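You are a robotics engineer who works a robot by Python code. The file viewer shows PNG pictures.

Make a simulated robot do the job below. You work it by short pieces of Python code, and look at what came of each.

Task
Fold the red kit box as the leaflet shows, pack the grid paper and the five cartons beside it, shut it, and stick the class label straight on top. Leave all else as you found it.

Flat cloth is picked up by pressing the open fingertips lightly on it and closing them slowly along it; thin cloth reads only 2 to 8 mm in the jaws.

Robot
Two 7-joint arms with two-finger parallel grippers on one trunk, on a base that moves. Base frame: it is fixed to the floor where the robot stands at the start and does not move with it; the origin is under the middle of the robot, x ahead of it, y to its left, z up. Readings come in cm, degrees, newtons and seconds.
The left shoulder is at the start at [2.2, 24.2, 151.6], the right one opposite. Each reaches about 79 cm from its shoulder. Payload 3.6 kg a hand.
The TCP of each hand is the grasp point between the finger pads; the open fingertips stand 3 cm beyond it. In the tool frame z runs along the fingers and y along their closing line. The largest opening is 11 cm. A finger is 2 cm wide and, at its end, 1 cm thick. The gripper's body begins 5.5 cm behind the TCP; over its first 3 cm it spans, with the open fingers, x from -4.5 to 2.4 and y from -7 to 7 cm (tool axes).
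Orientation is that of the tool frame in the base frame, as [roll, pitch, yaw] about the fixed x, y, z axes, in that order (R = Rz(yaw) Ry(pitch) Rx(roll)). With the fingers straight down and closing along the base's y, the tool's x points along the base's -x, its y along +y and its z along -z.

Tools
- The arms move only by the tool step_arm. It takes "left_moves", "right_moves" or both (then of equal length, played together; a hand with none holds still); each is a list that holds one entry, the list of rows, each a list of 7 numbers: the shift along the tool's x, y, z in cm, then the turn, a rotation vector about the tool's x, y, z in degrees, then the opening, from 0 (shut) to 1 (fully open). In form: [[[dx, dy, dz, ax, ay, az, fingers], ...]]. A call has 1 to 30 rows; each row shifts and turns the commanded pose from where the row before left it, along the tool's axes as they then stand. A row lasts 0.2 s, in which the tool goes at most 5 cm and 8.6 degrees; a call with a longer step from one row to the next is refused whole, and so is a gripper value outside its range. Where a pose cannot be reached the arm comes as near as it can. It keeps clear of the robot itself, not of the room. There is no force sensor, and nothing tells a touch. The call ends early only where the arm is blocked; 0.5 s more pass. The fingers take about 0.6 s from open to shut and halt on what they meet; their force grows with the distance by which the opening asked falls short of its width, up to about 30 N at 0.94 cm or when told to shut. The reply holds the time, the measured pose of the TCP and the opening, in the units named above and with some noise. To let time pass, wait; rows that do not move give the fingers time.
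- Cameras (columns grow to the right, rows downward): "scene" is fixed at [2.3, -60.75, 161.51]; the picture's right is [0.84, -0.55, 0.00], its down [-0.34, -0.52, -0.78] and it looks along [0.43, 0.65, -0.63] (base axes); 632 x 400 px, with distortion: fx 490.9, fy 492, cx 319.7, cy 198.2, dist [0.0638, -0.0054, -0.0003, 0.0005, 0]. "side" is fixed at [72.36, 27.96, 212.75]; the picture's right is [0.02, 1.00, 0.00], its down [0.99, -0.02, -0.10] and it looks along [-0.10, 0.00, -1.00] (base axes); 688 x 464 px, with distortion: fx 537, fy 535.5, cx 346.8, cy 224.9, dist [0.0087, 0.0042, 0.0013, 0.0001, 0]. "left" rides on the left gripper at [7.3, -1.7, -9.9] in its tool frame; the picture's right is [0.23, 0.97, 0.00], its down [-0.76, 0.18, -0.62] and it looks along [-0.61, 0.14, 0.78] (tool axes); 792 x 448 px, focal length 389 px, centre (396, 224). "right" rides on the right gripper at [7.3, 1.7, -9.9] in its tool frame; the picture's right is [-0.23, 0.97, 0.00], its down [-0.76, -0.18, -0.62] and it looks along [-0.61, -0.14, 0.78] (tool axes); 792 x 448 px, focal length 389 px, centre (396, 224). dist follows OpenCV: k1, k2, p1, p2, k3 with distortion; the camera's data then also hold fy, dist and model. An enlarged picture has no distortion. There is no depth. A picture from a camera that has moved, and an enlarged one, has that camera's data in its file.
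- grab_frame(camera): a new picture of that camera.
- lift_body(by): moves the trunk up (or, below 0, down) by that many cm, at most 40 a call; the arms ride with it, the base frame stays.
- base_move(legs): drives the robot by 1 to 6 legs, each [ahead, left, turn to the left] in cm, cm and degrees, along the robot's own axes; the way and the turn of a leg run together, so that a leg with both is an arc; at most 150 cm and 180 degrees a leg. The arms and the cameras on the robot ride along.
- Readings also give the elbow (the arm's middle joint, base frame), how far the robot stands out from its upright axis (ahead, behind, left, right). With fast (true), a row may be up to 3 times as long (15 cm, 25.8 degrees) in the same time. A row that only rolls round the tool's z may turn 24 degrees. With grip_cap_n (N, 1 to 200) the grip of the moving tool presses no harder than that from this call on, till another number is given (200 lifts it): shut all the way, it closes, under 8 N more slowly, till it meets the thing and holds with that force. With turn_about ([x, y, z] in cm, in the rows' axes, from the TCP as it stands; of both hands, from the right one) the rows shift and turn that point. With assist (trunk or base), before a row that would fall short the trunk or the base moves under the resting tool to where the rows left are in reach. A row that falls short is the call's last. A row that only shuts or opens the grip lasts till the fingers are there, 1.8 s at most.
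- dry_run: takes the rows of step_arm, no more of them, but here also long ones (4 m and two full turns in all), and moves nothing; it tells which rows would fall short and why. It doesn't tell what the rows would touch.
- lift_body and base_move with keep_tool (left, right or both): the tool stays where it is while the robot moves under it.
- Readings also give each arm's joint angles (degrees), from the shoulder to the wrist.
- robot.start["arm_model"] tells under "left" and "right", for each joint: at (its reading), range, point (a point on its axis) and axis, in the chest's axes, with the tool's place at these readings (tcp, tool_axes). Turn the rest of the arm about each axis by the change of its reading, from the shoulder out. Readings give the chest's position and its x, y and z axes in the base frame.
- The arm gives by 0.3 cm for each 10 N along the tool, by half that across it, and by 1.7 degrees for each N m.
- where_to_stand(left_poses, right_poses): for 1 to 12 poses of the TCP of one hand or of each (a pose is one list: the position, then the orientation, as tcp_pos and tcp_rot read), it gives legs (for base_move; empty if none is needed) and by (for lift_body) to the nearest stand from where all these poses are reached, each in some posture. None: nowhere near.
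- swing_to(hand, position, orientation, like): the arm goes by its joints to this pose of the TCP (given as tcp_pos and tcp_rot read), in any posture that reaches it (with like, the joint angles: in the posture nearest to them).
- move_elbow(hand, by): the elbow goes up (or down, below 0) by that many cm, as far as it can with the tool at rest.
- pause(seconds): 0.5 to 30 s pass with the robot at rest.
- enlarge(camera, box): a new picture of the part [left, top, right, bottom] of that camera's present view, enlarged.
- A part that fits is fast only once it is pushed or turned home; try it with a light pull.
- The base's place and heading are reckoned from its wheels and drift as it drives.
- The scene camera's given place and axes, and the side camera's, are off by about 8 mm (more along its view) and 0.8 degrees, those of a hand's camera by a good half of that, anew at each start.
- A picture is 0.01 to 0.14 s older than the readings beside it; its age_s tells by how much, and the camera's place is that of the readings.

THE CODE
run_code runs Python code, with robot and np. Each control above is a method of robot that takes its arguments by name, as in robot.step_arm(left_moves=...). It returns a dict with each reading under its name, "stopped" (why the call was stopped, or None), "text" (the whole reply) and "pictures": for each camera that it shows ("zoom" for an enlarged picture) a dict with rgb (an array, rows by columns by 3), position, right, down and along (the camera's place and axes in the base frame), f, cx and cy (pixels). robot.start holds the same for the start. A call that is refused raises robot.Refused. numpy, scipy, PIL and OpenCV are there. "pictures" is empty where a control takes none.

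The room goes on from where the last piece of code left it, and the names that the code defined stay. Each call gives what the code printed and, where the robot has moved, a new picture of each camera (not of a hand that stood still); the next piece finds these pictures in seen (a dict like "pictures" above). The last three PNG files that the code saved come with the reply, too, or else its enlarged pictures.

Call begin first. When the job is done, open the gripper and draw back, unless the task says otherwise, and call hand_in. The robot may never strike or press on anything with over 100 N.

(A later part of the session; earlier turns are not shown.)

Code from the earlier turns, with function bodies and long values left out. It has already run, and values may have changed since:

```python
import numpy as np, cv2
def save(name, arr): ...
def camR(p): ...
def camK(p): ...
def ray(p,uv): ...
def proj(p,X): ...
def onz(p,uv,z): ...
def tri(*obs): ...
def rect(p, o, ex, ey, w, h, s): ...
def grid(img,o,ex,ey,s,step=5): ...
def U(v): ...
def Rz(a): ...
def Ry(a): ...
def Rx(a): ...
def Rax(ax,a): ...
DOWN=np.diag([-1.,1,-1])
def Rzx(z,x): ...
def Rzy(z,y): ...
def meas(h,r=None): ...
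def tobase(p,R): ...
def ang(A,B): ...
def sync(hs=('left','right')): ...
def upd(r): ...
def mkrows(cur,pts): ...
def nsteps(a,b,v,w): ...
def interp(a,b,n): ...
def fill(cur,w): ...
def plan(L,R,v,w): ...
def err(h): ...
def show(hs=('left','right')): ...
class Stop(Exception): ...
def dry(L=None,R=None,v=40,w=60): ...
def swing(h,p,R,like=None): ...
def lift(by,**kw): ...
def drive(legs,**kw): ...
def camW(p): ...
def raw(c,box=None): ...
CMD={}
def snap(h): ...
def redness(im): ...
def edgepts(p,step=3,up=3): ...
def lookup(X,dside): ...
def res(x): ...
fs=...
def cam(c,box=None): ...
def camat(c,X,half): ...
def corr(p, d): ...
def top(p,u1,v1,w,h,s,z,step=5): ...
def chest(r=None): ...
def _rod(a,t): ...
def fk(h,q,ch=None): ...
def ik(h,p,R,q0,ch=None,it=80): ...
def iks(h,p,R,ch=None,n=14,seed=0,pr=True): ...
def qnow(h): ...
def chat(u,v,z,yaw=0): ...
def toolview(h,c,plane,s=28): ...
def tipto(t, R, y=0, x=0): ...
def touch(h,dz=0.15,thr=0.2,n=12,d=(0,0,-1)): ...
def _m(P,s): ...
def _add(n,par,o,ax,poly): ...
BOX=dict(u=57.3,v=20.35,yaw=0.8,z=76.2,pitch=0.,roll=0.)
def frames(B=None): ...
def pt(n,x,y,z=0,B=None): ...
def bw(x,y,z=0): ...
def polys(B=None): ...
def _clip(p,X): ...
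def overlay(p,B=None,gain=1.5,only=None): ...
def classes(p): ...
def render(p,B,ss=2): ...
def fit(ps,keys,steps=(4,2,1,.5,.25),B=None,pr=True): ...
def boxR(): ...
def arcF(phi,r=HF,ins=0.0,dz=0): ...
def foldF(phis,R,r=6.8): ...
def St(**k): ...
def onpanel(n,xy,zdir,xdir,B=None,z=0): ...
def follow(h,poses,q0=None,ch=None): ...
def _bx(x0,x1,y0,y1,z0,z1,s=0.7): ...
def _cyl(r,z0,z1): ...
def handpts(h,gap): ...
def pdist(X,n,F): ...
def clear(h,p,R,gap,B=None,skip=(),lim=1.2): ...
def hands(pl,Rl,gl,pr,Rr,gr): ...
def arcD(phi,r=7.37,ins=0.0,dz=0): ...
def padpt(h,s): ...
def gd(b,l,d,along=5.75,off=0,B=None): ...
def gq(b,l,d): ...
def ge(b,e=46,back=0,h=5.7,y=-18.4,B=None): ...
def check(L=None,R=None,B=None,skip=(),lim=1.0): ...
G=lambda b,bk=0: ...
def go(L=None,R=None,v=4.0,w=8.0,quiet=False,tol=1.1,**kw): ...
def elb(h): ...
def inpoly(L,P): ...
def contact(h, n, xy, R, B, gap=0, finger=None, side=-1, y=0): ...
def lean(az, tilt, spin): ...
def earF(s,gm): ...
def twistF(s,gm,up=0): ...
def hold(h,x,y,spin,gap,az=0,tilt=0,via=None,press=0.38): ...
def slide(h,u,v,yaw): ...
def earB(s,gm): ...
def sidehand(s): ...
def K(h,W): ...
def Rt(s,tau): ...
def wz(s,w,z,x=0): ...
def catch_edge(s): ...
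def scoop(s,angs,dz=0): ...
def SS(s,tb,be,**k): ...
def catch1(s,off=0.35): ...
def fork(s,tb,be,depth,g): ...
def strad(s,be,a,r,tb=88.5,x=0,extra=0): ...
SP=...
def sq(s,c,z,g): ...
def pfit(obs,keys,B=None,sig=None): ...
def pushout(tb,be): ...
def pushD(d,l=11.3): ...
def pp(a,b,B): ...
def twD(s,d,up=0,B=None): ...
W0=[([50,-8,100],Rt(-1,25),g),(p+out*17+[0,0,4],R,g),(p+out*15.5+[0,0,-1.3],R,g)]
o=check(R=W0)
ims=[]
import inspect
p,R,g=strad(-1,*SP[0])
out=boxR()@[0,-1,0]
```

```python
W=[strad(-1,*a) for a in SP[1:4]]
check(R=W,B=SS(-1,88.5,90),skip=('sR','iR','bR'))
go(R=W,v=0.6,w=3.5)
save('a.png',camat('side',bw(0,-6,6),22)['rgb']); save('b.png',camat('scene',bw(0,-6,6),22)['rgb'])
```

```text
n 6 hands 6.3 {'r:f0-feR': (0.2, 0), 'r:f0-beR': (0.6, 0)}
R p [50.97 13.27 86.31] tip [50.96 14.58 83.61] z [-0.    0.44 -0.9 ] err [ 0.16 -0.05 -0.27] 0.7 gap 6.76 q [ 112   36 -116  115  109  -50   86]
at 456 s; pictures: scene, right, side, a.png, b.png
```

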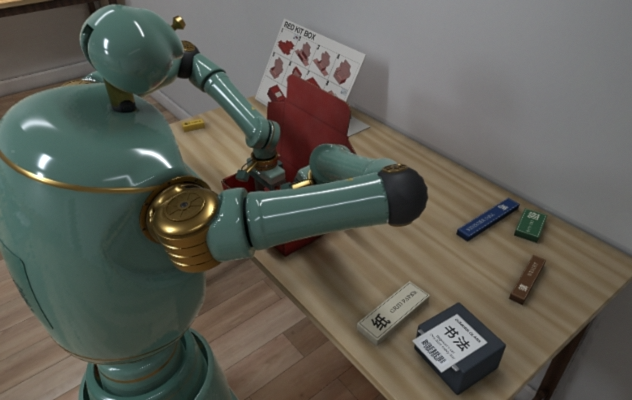

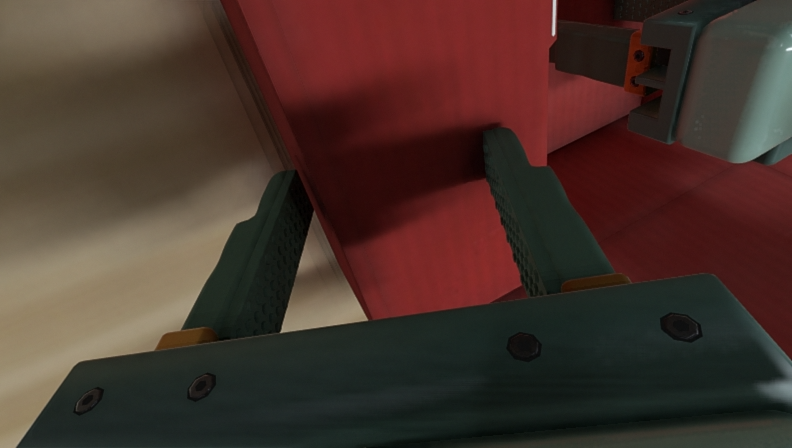

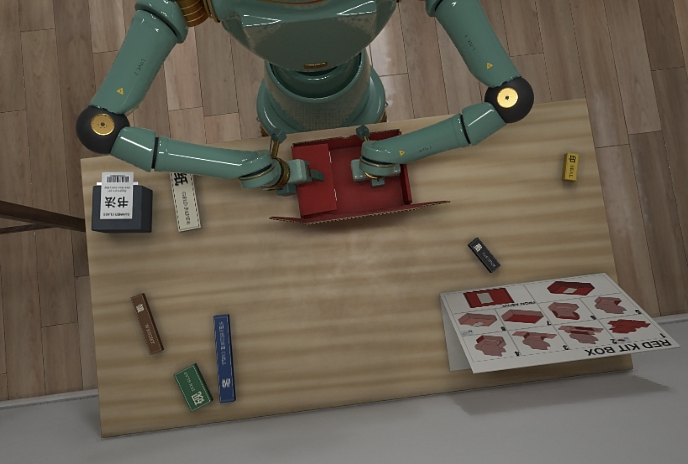

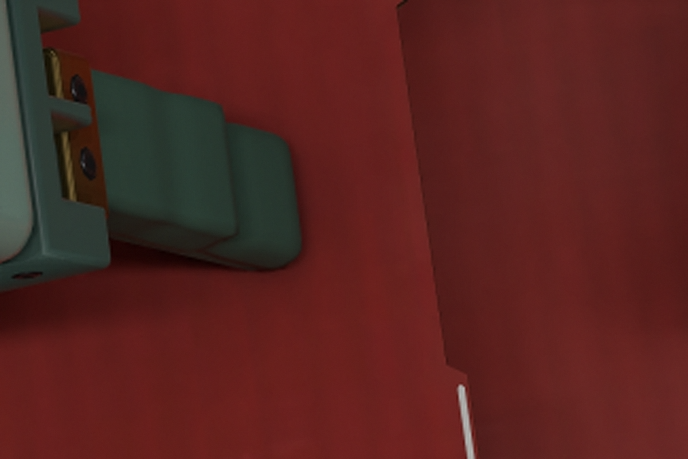

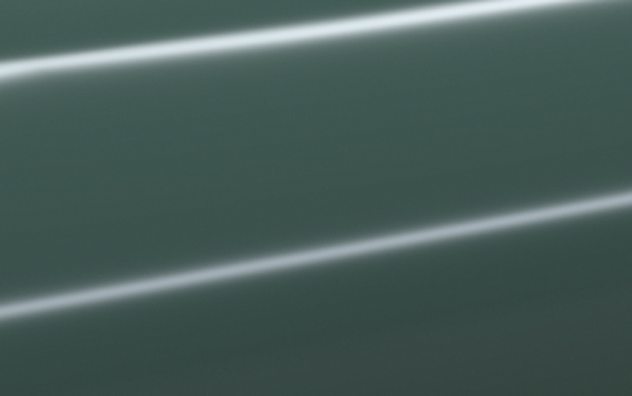

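```python
pic=camat('side',bw(0,-6,6),60)
save('a.png',pic['rgb'])
save('b.png',overlay(pic,SS(-1,88.5,90),1.5))
```

```text
at 456 s; pictures: a.png, b.png
```

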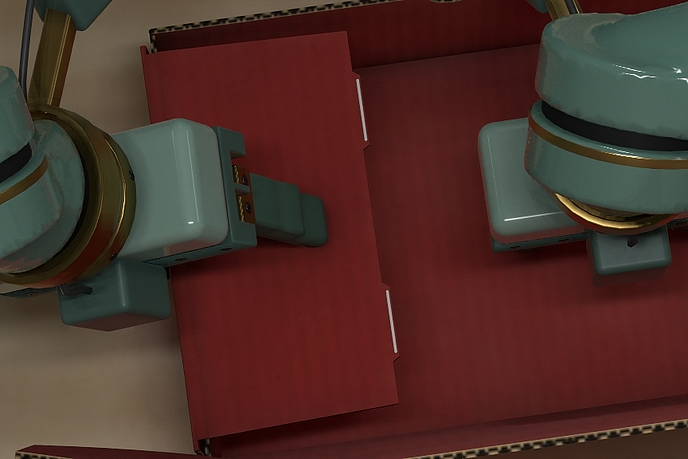

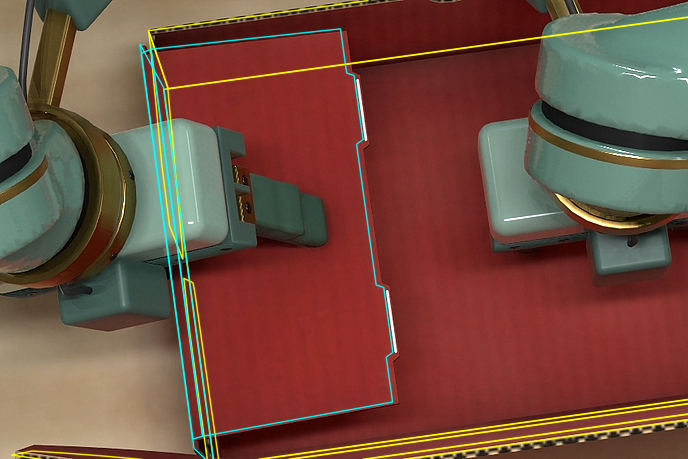

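```python
W=[strad(-1,*a) for a in SP[4:9]]
check(R=W,B=SS(-1,88.5,158),skip=('sR','iR','bR'))
go(R=W,v=0.5,w=3.5)
pic=camat('side',bw(0,-4,6),60)
save('a.png',pic['rgb']); save('b.png',cam('left')['rgb'])
```

```text
n 7 hands 5.6 {'r:f0-feR': (0.1, 6), 'r:f0-beR': (0.5, 3)}
R p [50.84 12.97 81.83] tip [50.86 13.23 78.84] z [ 0.01  0.09 -1.  ] err [ 0.02 -0.05 -0.3 ] 0.8 gap 3.01 q [ 116   19 -126  108  109  -61  100]
at 459 s; pictures: scene, right, side, a.png, b.png
```

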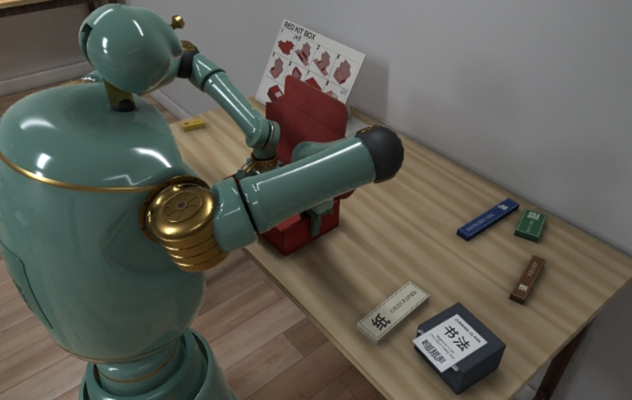

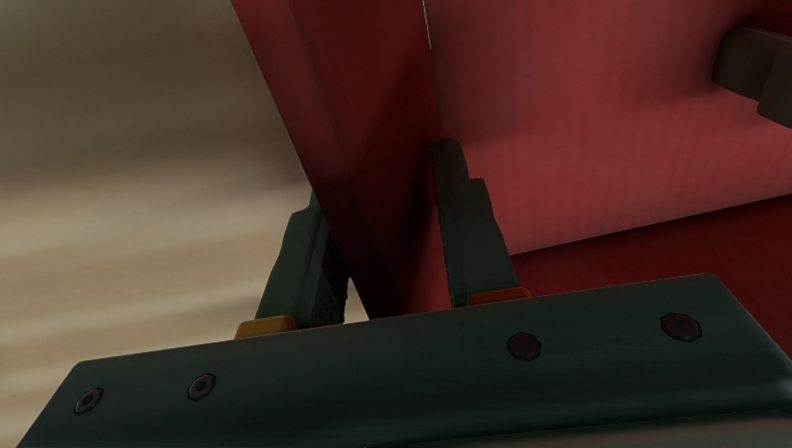

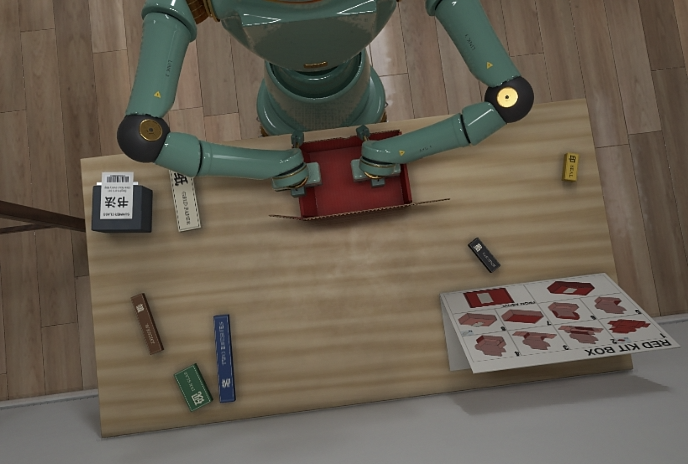

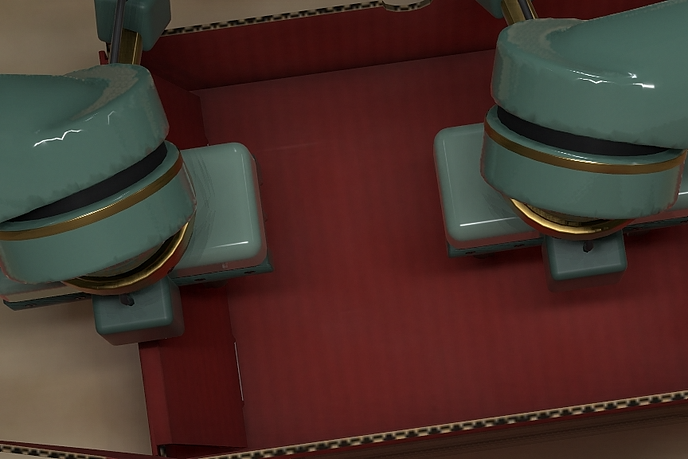

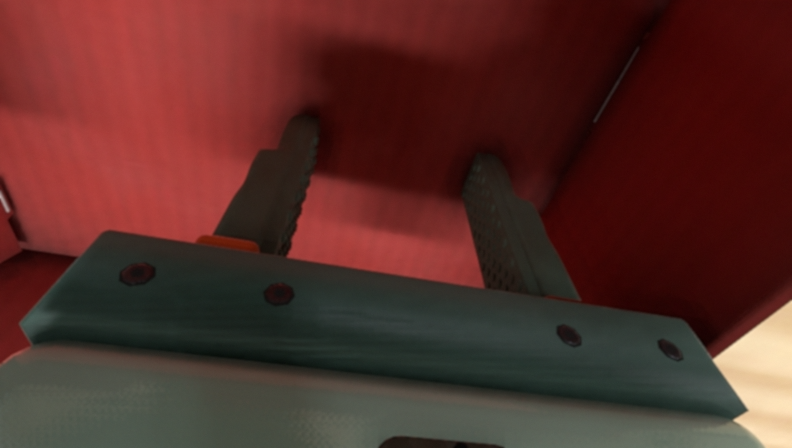

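```python
s=-1
go(R=[(tipto(wz(s,-1.25,1.6),Rt(s,0)),Rt(s,0),3.2/11)],v=0.3,w=2)
go(R=[sq(s,-1.1,1.65,2.4),sq(s,-0.9,1.8,1.7),sq(s,-0.75,1.95,1.1),sq(s,-0.55,2.05,0.6),sq(s,-0.4,2.1,0.2),sq(s,-0.35,2.1,0)],v=0.15,grip_cap_n=25)
pic=camat('side',bw(0,-4,6),60)
save('a.png',pic['rgb']); save('b.png',cam('left')['rgb'])
```

```text
R p [50.83 13.13 80.62] tip [50.85 13.1  77.62] z [ 0.01 -0.01 -1.  ] err [ 0.01 -0.05 -0.18] 0.7 gap 3.29 q [ 115   14 -127  106  111  -64  102]
R p [50.93 12.11 80.97] tip [50.95 12.09 77.97] z [ 0.01 -0.01 -1.  ] err [ 0.09 -0.17 -0.33] 0.5 gap 0.99 q [ 116   16 -128  107  111  -64  102]
at 463 s; pictures: scene, right, side, a.png, b.png
```

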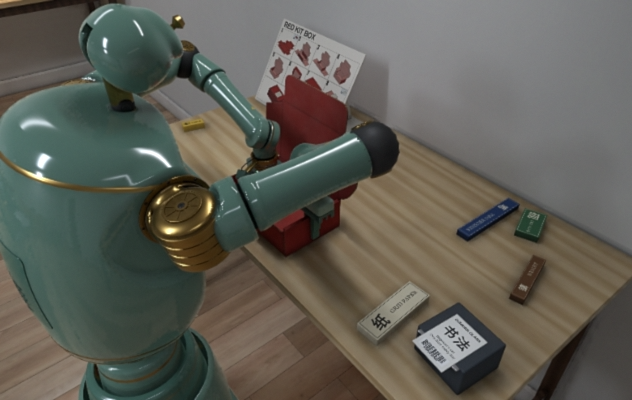

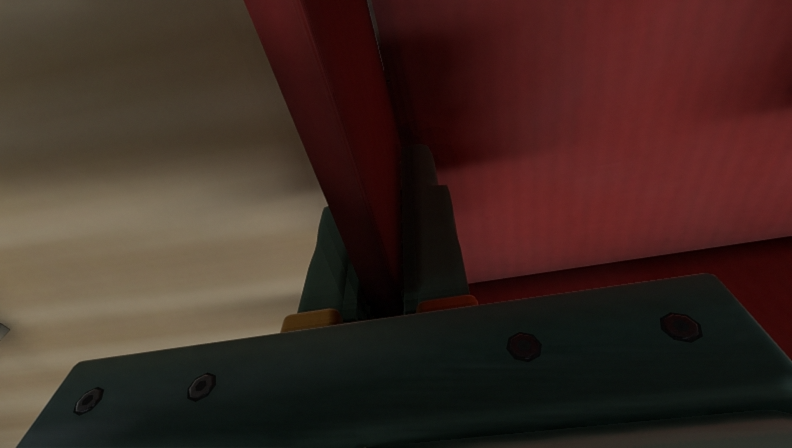

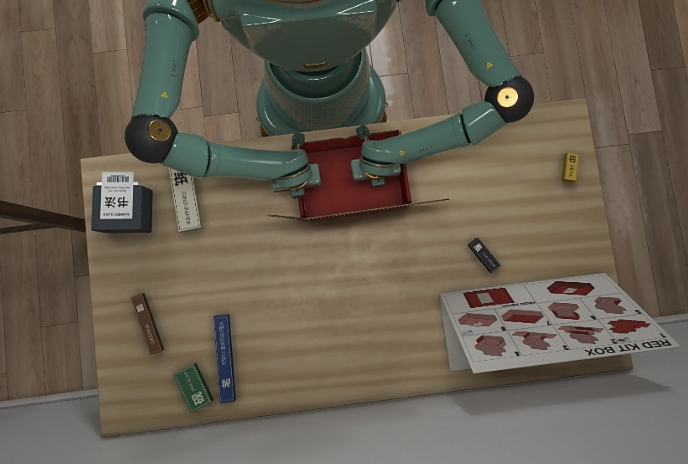

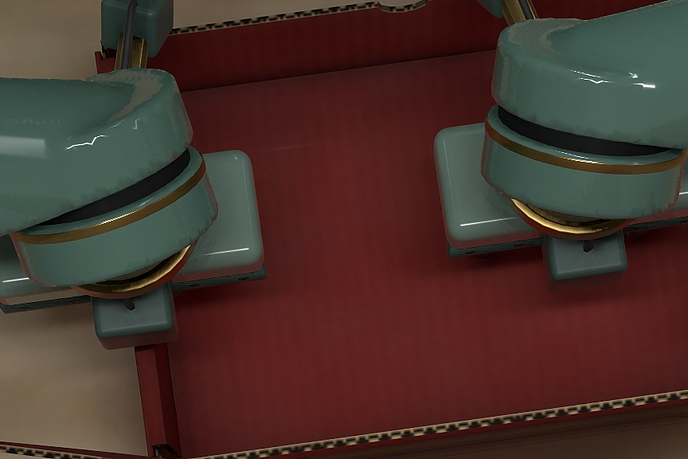

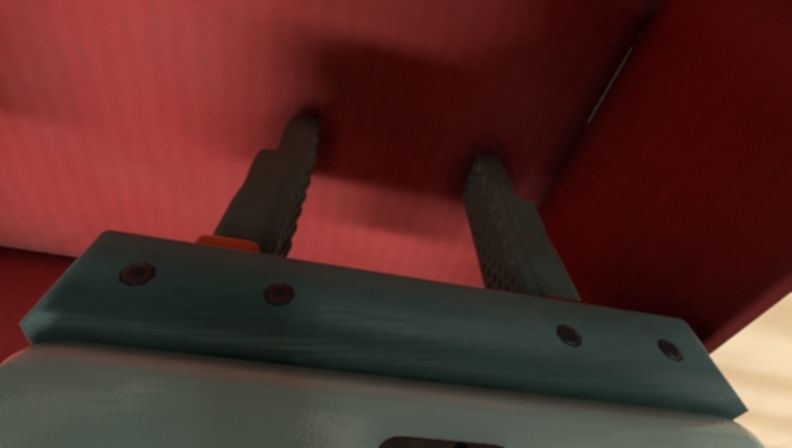

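```python
save('a.png',cam('right',[300,0,460,90])['rgb'])
go(R=[sq(s,-0.3,1.35,0)],v=0.15)
save('b.png',cam('right',[300,0,460,90])['rgb'])
```

```text
R p [50.86 11.97 80.76] tip [50.88 11.94 77.76] z [ 0.01 -0.01 -1.  ] err [ 0.01 -0.27  0.21] 0.6 gap 0.89 q [ 116   16 -128  107  111  -64  102]
at 465 s; pictures: scene, side, a.png, b.png
```

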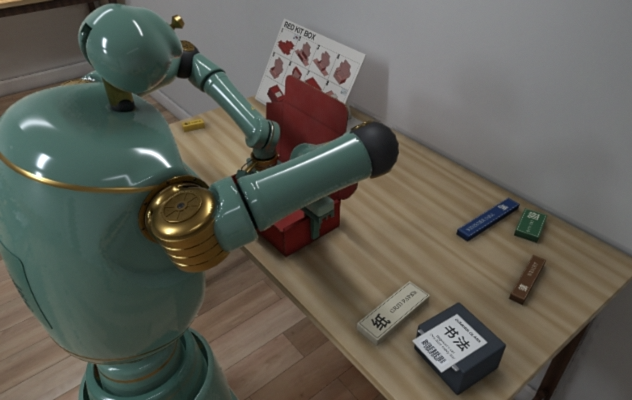

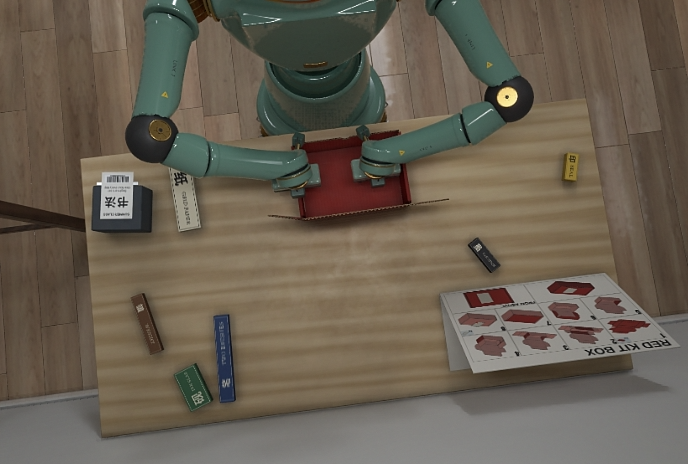

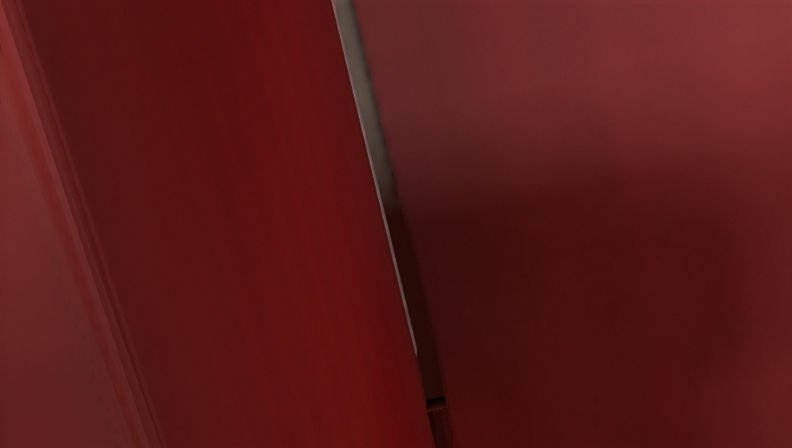

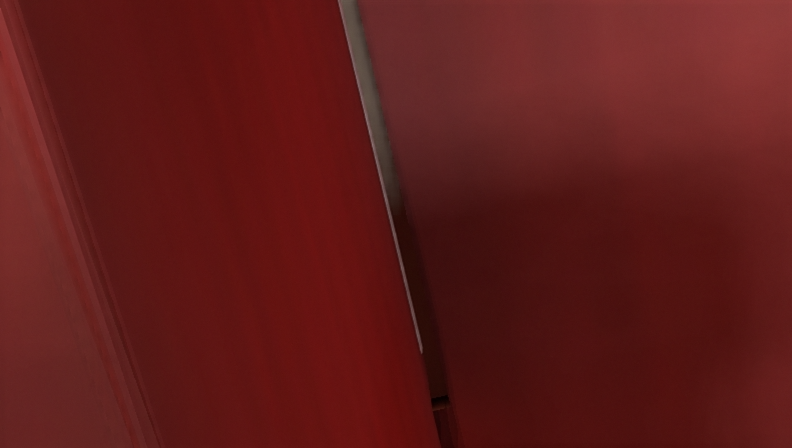

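```python
go(R=[sq(s,-0.3,1.5,1.0),sq(s,-0.3,1.7,1.6),sq(s,-0.3,1.8,2.6)],v=0.15)
save('b.png',cam('right',[300,0,460,90])['rgb'])
go(R=[sq(s,-0.4,2.2,4.0)],v=0.4)
save('a.png',camat('side',bw(0,-4,6),60)['rgb'])
```

```text
R p [50.89 11.92 80.7 ] tip [50.91 11.89 77.7 ] z [ 0.01 -0.01 -1.  ] err [ 0.04 -0.31 -0.3 ] 0.9 gap 2.58 q [ 116   16 -128  107  110  -64  102]
R p [50.86 12.16 81.03] tip [50.89 12.13 78.03] z [ 0.01 -0.01 -1.  ] err [ 0.01 -0.17 -0.37] 0.9 gap 3.96 q [ 116   16 -128  107  111  -64  103]
at 467 s; pictures: scene, right, side, b.png, a.png
```

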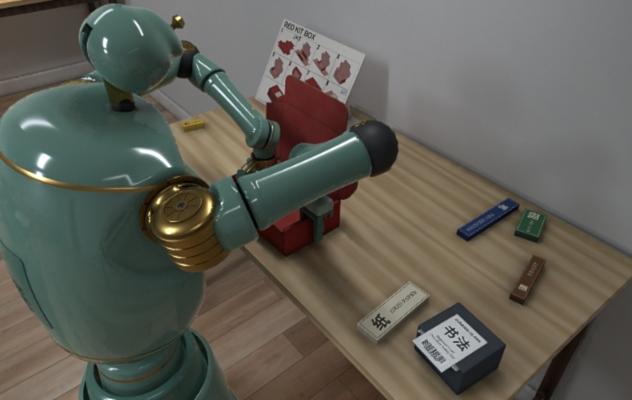

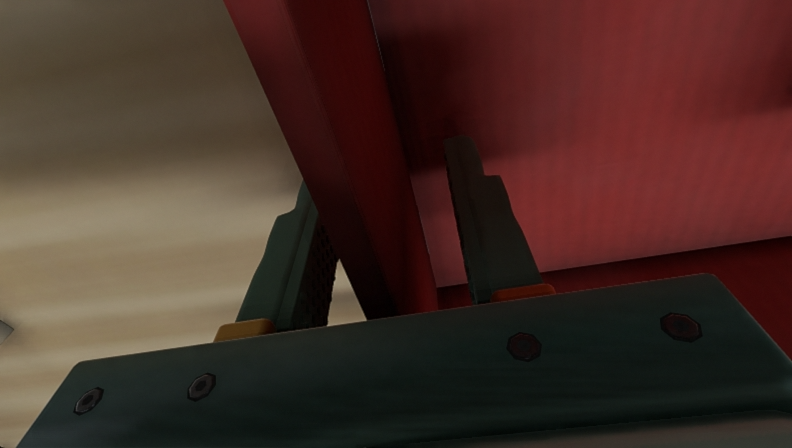

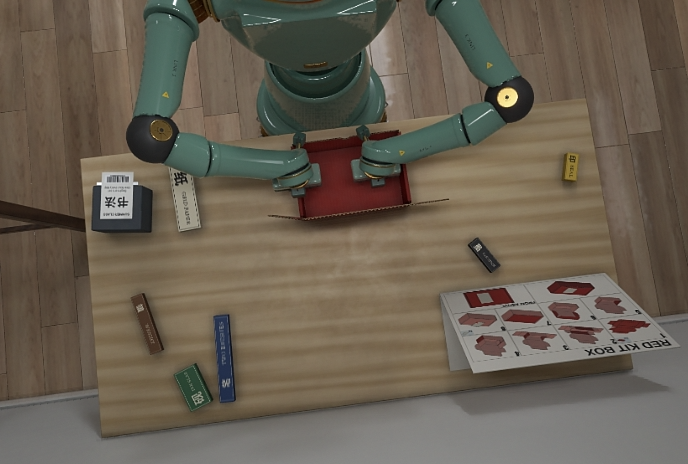

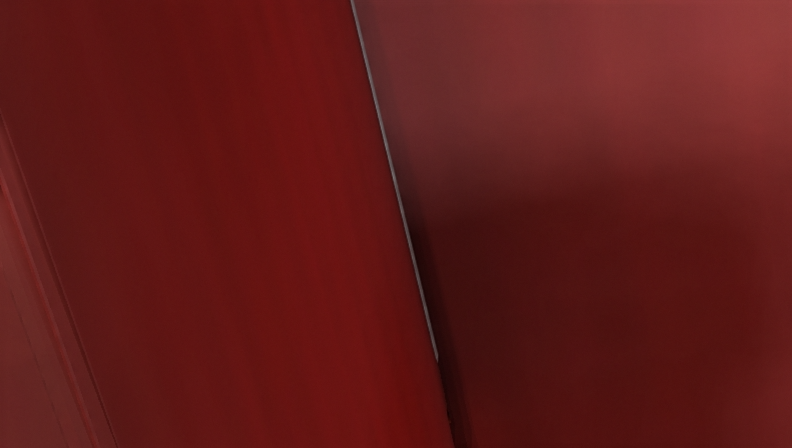

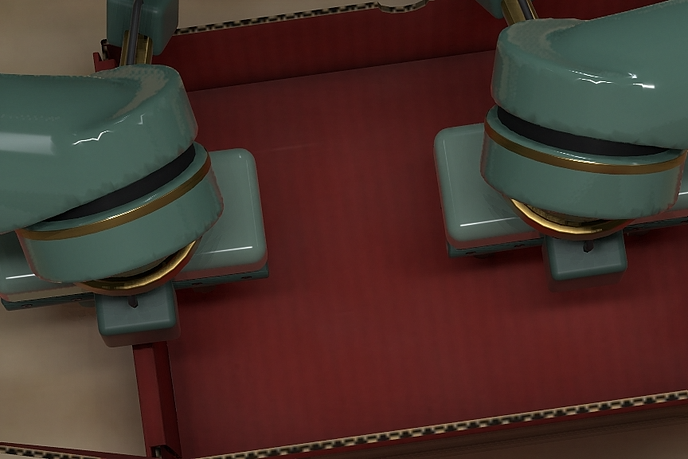

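```python
BOX.update(sR=88,bR=90,iR=90)
pR=CMD['right'][0].copy(); RR=CMD['right'][1]
go(R=[(pR+[0,0,10],RR),(pR+[-1,-8,18],RR)],v=2,grip_cap_n=200)
pL=CMD['left'][0].copy(); RL=CMD['left'][1]
go(L=[(pL+[0,0,2],RL)],v=0.6,quiet=True)
go(L=[(pL+[0,0,6],RL)],v=1.5)
save('a.png',camat('side',bw(0,0,6),80)['rgb']); save('b.png',cam('left',[0,40,300,260])['rgb'])
```

```text
R p [49.72  4.32 99.11] tip [49.74  4.28 96.11] z [ 0.01 -0.01 -1.  ] err [-0.13 -0.01 -0.29] 1.0 gap 3.96 q [ 141   35 -122  119  138  -83   94]
L p [50.24 30.83 85.05] tip [50.24 30.82 82.05] z [ 0. -0. -1.] err [-0.06  0.16  0.28] 0.4 gap 5.95 q [ 111   30 -114  114  112  -82  108]
at 472 s; pictures: scene, right, left, side, a.png, b.png
```

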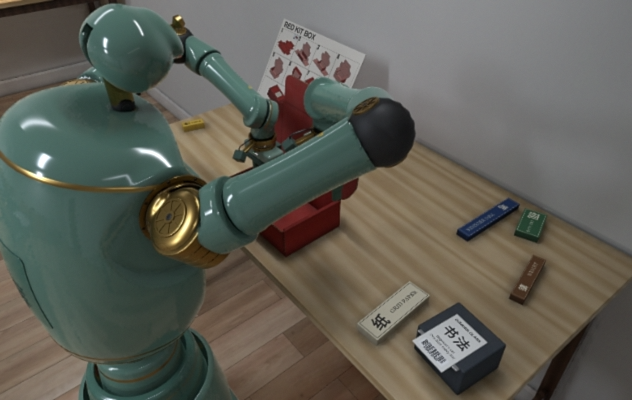

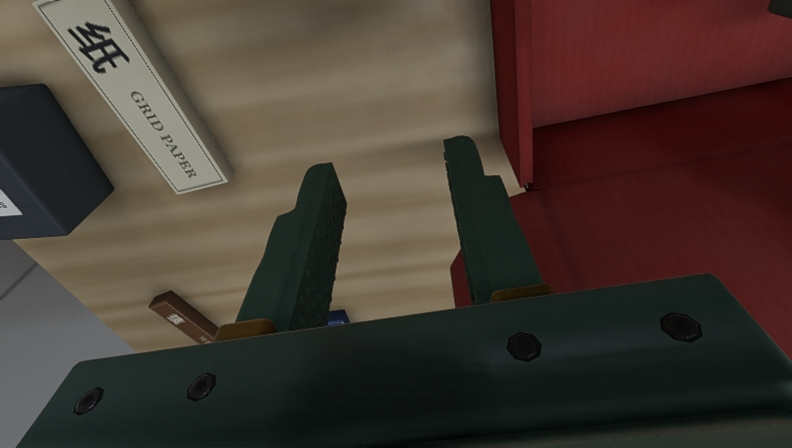

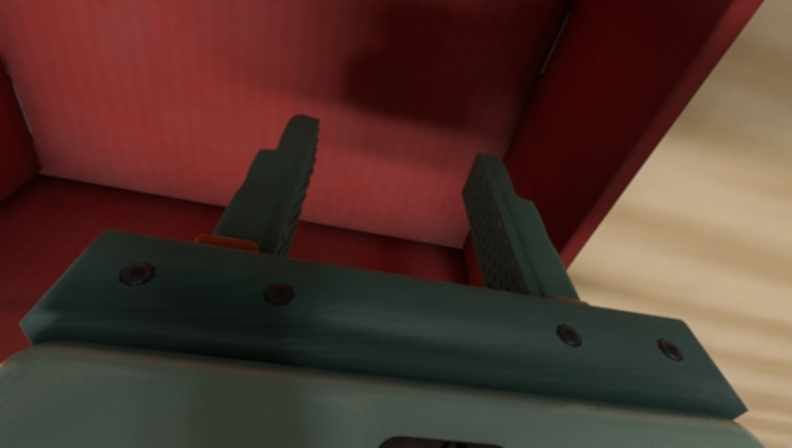

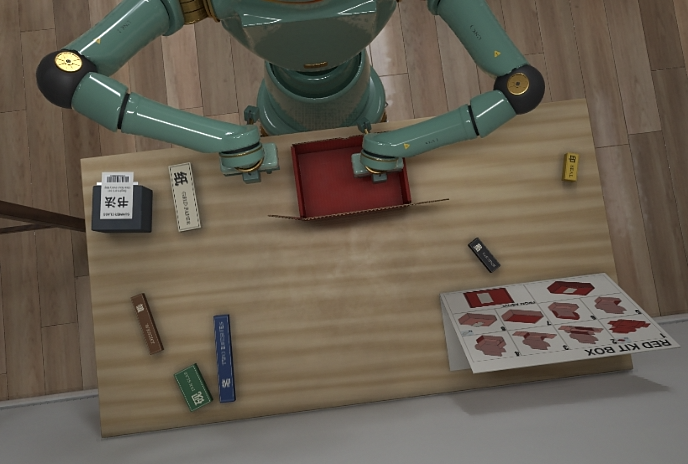

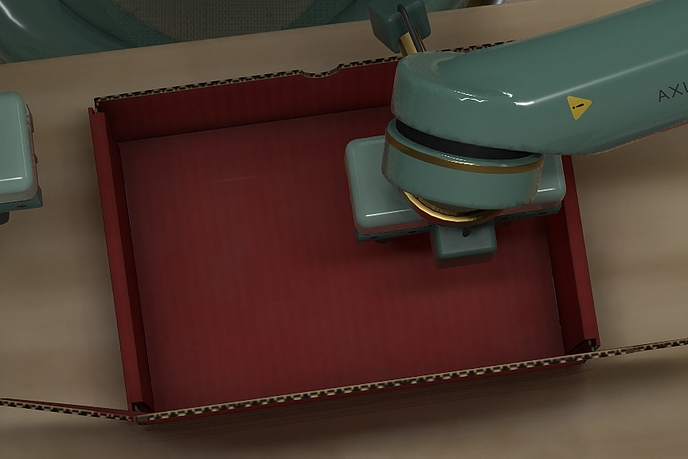

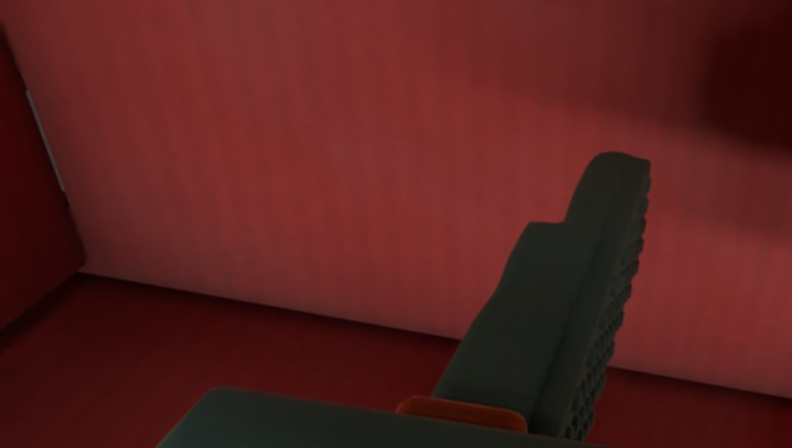

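```python
R=boxR()@Rz(-55)@DOWN
W=[(bw(-1,3,14.5),RL),(bw(-1,0,14.5),R,1.0)]
check(L=W); go(L=W,v=2)
pic=cam('left')
for x in(-4.6,4.6): print(proj(pic,bw(x,-12.4,0)))
save('a.png',camat('left',bw(-4.6,-12.4,0),70)['rgb']); save('b.png',camat('left',bw(4.6,-12.4,0),70)['rgb'])
```

```text
n 15 hands 9.7 {}
L p [49.4  25.36 90.99] tip [49.38 25.36 87.99] z [-0.  0. -1.] err [-0.07  0.21  0.29] 0.3 gap 11.03 q [ 111   23 -102  112  123  -95   62]
[[229.4  150.17]]
[[325.85 224.34]]
at 475 s; pictures: scene, left, side, a.png, b.png
```

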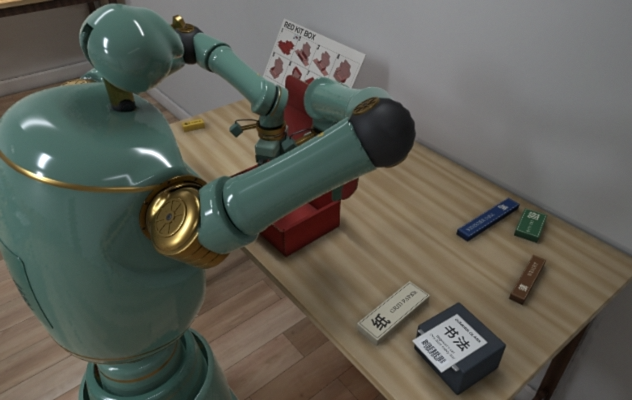

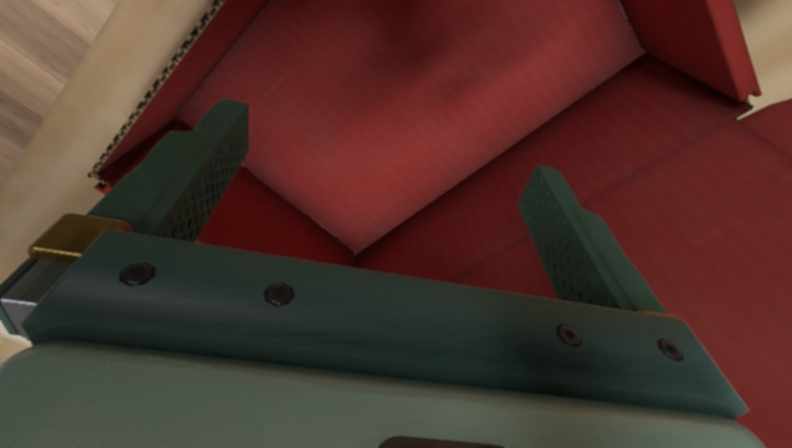

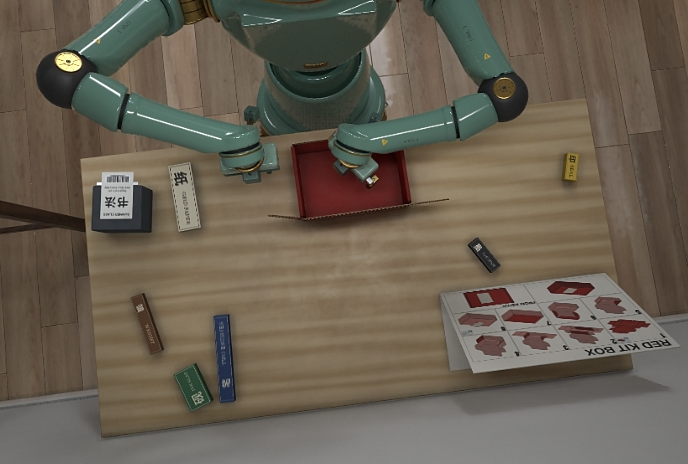

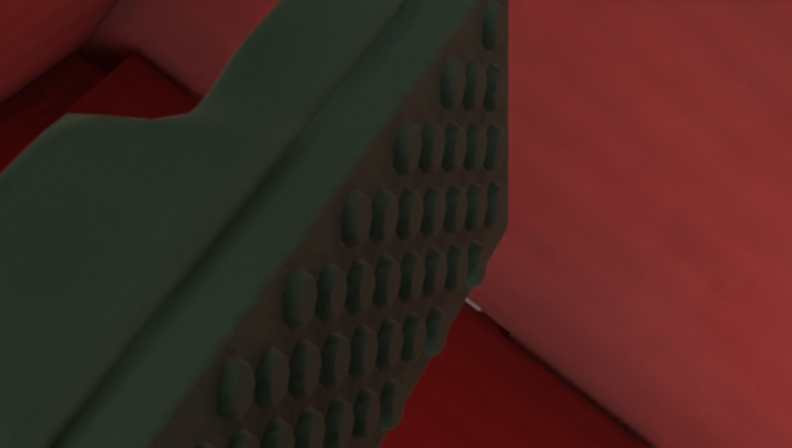

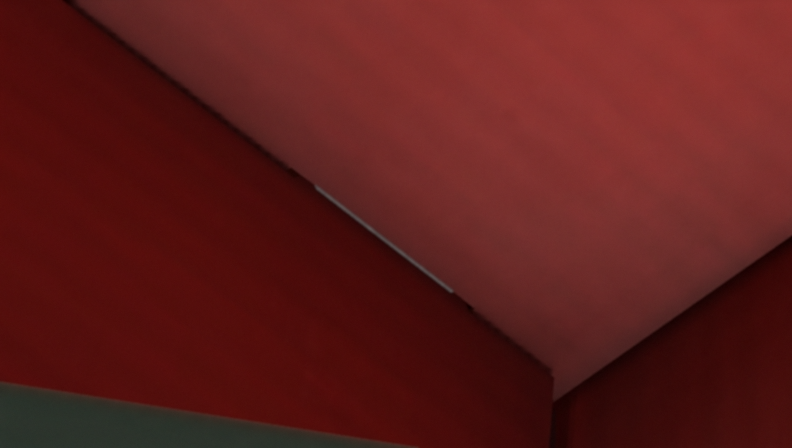

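```python
W=[(bw(-2,3,17),boxR()@DOWN),(np.array([48,50,98.]),DOWN)]
check(L=W); go(L=W,v=4)
OBJ={'grid':(51,-17.5),'brush':(91.5,-11),'slab':(97,-21),'weight':(79.5,-30.5),'stick':(73,54),'seal':(53,81)}
save('a.png',cam('side',[430,265,688,385])['rgb'])
save('b.png',camat('side',[88,-20,77],75)['rgb'])
save('c.png',camat('scene',[88,-20,77],75)['rgb'])
```

```text
n 25 hands 9.3 {}
L p [47.92 50.31 98.19] tip [47.92 50.3  95.19] z [ 0. -0. -1.] err [-0.08  0.31  0.19] 0.2 gap 11.03 q [ 134   68 -114  124  136 -106   86]
at 478 s; pictures: scene, left, side, a.png, b.png, c.png
```

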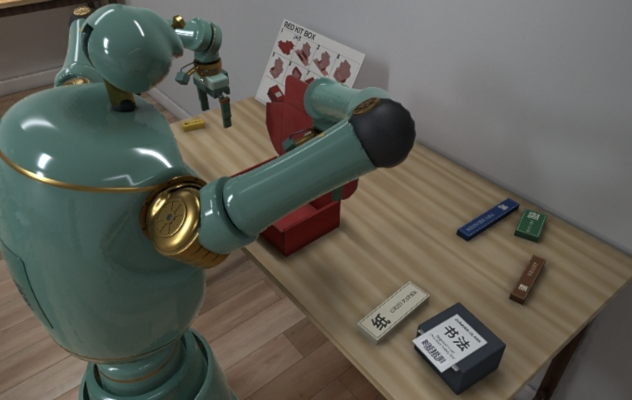

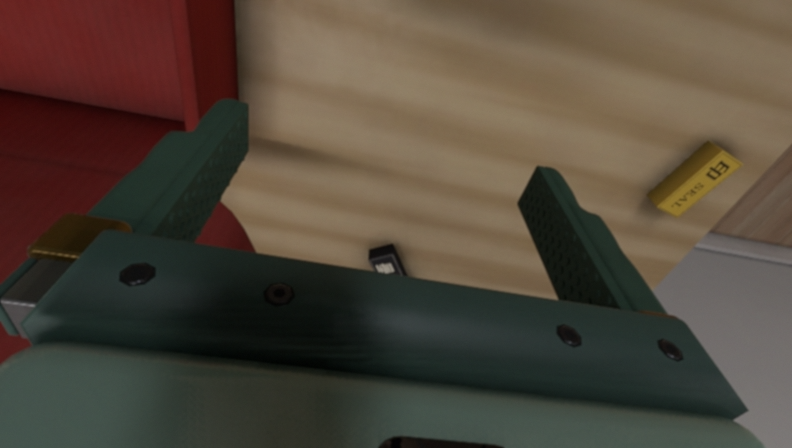

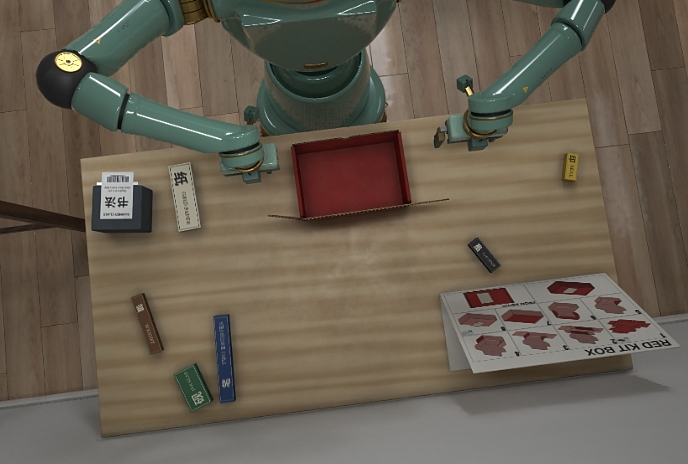

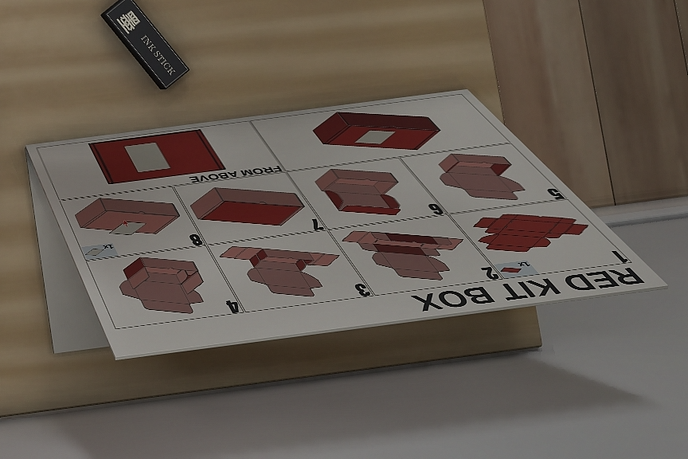

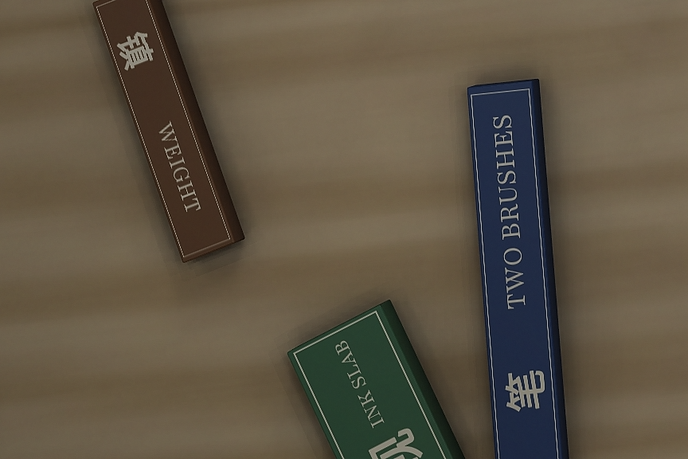

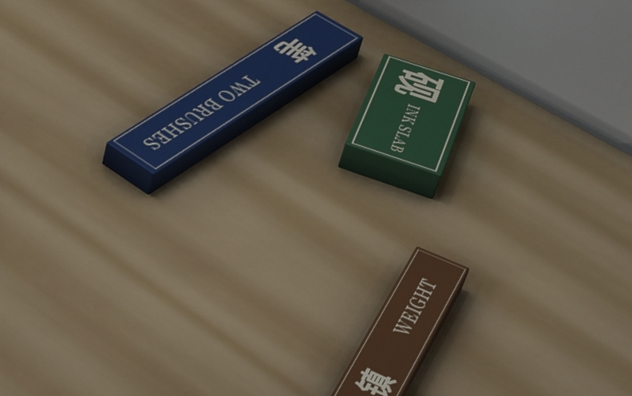

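```python
src8='''
import cv2, itertools
from scipy.optimize import least_squares
from scipy.spatial import ConvexHull
from scipy.ndimage import map_coordinates, gaussian_filter
def cub(o):
    c=np.array([[sx*o['L']/2,sy*o['W']/2,z*o['H']] for z in(0,1) for sx,sy in((-1,-1),(1,-1),(1,1),(-1,1))])
    return c@Rz(o['yaw']).T+[o['u'],o['v'],o.get('z',76.03)]
EDG=[(0,1),(1,2),(2,3),(3,0),(4,5),(5,6),(6,7),(7,4),(0,4),(1,5),(2,6),(3,7)]
def cdraw(p,o,img=None,col=(0,255,255),gain=1.4):
    im=np.clip(p['rgb']*gain,0,255).astype(np.uint8).copy() if img is None else img
    q=proj(p,cub(o))
    for a,b in EDG: cv2.line(im,tuple(np.round(q[a]*16).astype(int)),tuple(np.round(q[b]*16).astype(int)),col,1,cv2.LINE_AA,4)
    return im
def cfit(ps,o,keys=('u','v','yaw','L','W','H'),rng=(25,12,6,4)):
    o=dict(o)
    ims=[gaussian_filter(np.log(p['rgb'].astype(float)+12),(1.0,1.0,0)) for p in ps]
    for r in rng:
        obs=[]
        for p,im in zip(ps,ims):
            q=proj(p,cub(o)); h=ConvexHull(q).vertices; c=q.mean(0)
            for a,b in zip(h,np.roll(h,-1)):
                d=q[b]-q[a]; l=np.linalg.norm(d); n=np.array([d[1],-d[0]])/l
                if n@(q[a]-c)<0: n=-n
                for t in np.linspace(0.12,0.88,max(2,int(l/8))):
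                    m=q[a]+t*d; ss=np.arange(-r,r+0.1,0.5); P=m+ss[:,None]*n
                    if P.min()<2 or P[:,0].max()>im.shape[1]-3 or P[:,1].max()>im.shape[0]-3: continue
                    V=np.stack([map_coordinates(im[...,k],[P[:,1],P[:,0]],order=1) for k in range(3)],1)
                    G=np.gradient(V,axis=0); lum=G.mean(1); ch=G-lum[:,None]
                    g=np.linalg.norm(ch,axis=1)*3+np.maximum(lum*o.get('sgn',1),0)
                    g=g*np.exp(-(ss/(1.5*r))**2)
                    obs.append((p,a,b,P[g.argmax()]))
        def res(x):
            oo=dict(o); oo.update(zip(keys,x)); C=cub(oo); Q={id(p):proj(p,C) for p in ps}; out=[]
            for p,a,b,m in obs:
                q=Q[id(p)]; d=q[b]-q[a]; out.append(((m-q[a])@np.array([d[1],-d[0]]))/np.linalg.norm(d))
            return np.array(out)
        sol=least_squares(res,[o[k] for k in keys],loss='cauchy',f_scale=1.5); o.update(zip(keys,map(float,sol.x)))
    o['res']=float(np.median(abs(sol.fun))); return o
def ostr(o): return ' '.join('%s %.2f'%(k,v) for k,v in o.items())
'''
open('lib8.py','w').write(src8); exec(src8)
ps=camat('side',[88,-20,77],75); pc=camat('scene',[88,-20,77],75)
def guess(p,pts,z):
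    X=np.array([np.ravel(onz(p,q,z)) for q in pts]); return X
print(guess(pc,[(109,143),(155,172),(363,38),(317,11)],78.0))
print(guess(pc,[(345,144),(440,175),(476,83),(385,54)],78.0))
print(guess(pc,[(417,248),(469,269)],78.0))
print(guess(ps,[(468,86),(532,80)],78.0),guess(ps,[(288,353),(381,303)],78.0),guess(ps,[(182,262),(237,241)],78.0))
PG=[camat('side',[51,-17.5,77],55),camat('scene',[51,-17.5,77],55)]
save('a.png',PG[0]['rgb']); save('b.png',PG[1]['rgb']); save('c.png',camat('side',[53,81,77],45)['rgb'])
```

```text
[[ 81.    -9.58  78.  ]
 [ 81.09 -12.97  78.  ]
 [101.86 -13.25  78.  ]
 [101.96  -9.72  78.  ]]
[[ 92.11 -18.58  78.  ]
 [ 94.15 -23.74  78.  ]
 [103.5  -20.32  78.  ]
 [101.55 -15.09  78.  ]]
[[ 87.64 -26.41  78.  ]
 [ 88.45 -29.21  78.  ]]
[[ 80.95 -12.27  78.  ]
 [ 81.01  -8.78  78.  ]] [[ 94.06 -23.15  78.  ]
 [ 91.98 -17.95  78.  ]] [[ 88.63 -28.46  78.  ]
 [ 87.84 -25.42  78.  ]]
at 478 s; pictures: a.png, b.png, c.png
```

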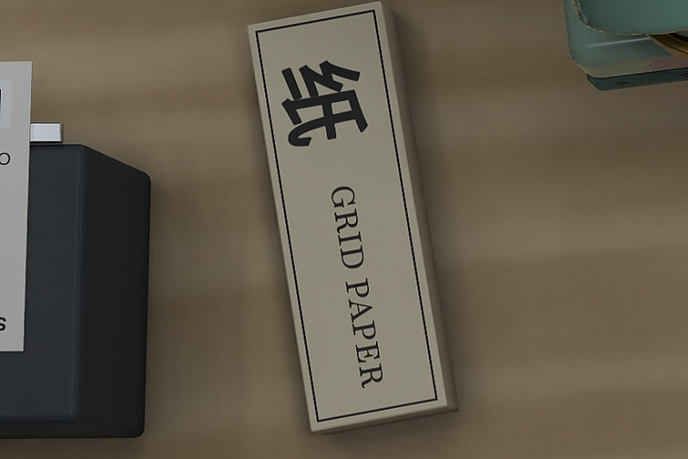

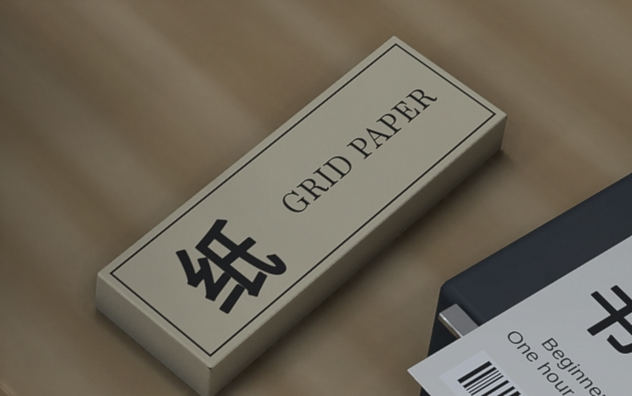

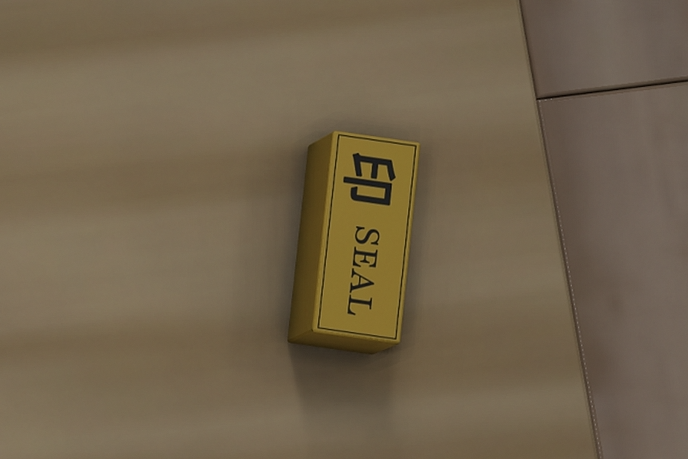

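```python
def fromtop(X,H):
    X=np.array(X); a=(X[1]-X[0]+X[2]-X[3])/2; b=(X[3]-X[0]+X[2]-X[1])/2; c=X.mean(0)
    return dict(u=c[0],v=c[1],yaw=np.degrees(np.arctan2(a[1],a[0])),L=np.linalg.norm(a),W=np.linalg.norm(b),H=H)
O={}
O['brush']=dict(u=91.5,v=-11,yaw=-0.6,L=20.9,W=3.5,H=2)
O['slab']=dict(u=97.8,v=-19.1,yaw=20.2,L=10,W=5.6,H=2.2)
O['weight']=dict(u=81,v=-29.3,yaw=15,L=15,W=3.1,H=2)
O['grid']=fromtop(guess(PG[0],[(249,25),(311,433),(449,410),(380,0)],77.8),1.8)
p=camat('side',[53,81,77],45); O['seal']=fromtop(guess(p,[(333,131),(312,332),(399,343),(420,143)],78.8),2.8)
p=cam('side',[430,265,688,385]); O['stick']=fromtop(guess(p,[(103,15),(166,88),(190,69),(127,-3)],78),2)
ims=[]
for k,o in O.items():
    half=o['L']*2.6+12; r=[]
    for c in('side','scene'):
        if c=='scene' and k in('stick',): continue
        p=camat(c,[o['u'],o['v'],77],half*(1.2 if c=='side' else 1.25))
        f=cfit([p],o); print(k,c,ostr(f)); ims.append(cv2.resize(cdraw(p,f),(400,266)))
        if c=='side': fs=f
    O[k]=fs
ims.append(ims[0]*0)
save('a.png',np.vstack([np.hstack(ims[i:i+4]) for i in(0,4,8)]))
```

```text
brush side u 91.53 v -10.71 yaw -0.59 L 21.00 W 3.49 H 2.05 res 0.00
brush scene u 91.86 v -11.20 yaw -0.54 L 21.37 W 3.45 H 1.49 res 0.01
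slab side u 97.85 v -18.96 yaw 20.56 L 9.60 W 5.95 H 0.22 res 0.07
slab scene u 101.18 v -18.05 yaw 20.64 L 22.25 W 4.88 H -2.92 res 0.54
weight side u 81.05 v -28.85 yaw 14.89 L 15.04 W 2.64 H 2.07 res 0.01
weight scene u 82.01 v -29.17 yaw 14.97 L 17.00 W 2.59 H 0.13 res 0.07
grid side u 50.17 v -17.53 yaw 4.25 L 16.53 W 4.96 H 0.32 res 0.04
grid scene u 51.51 v -16.57 yaw 4.29 L 16.70 W 4.99 H 0.30 res 0.00
seal side u 53.57 v 81.06 yaw -14.40 L 6.94 W 2.92 H 1.90 res 0.04
seal scene u 53.47 v 81.78 yaw -14.29 L 7.00 W 3.22 H 2.03 res 0.04
stick side u 73.38 v 56.28 yaw 31.96 L 8.94 W 2.92 H 1.93 res 0.01
at 478 s; pictures: a.png
```

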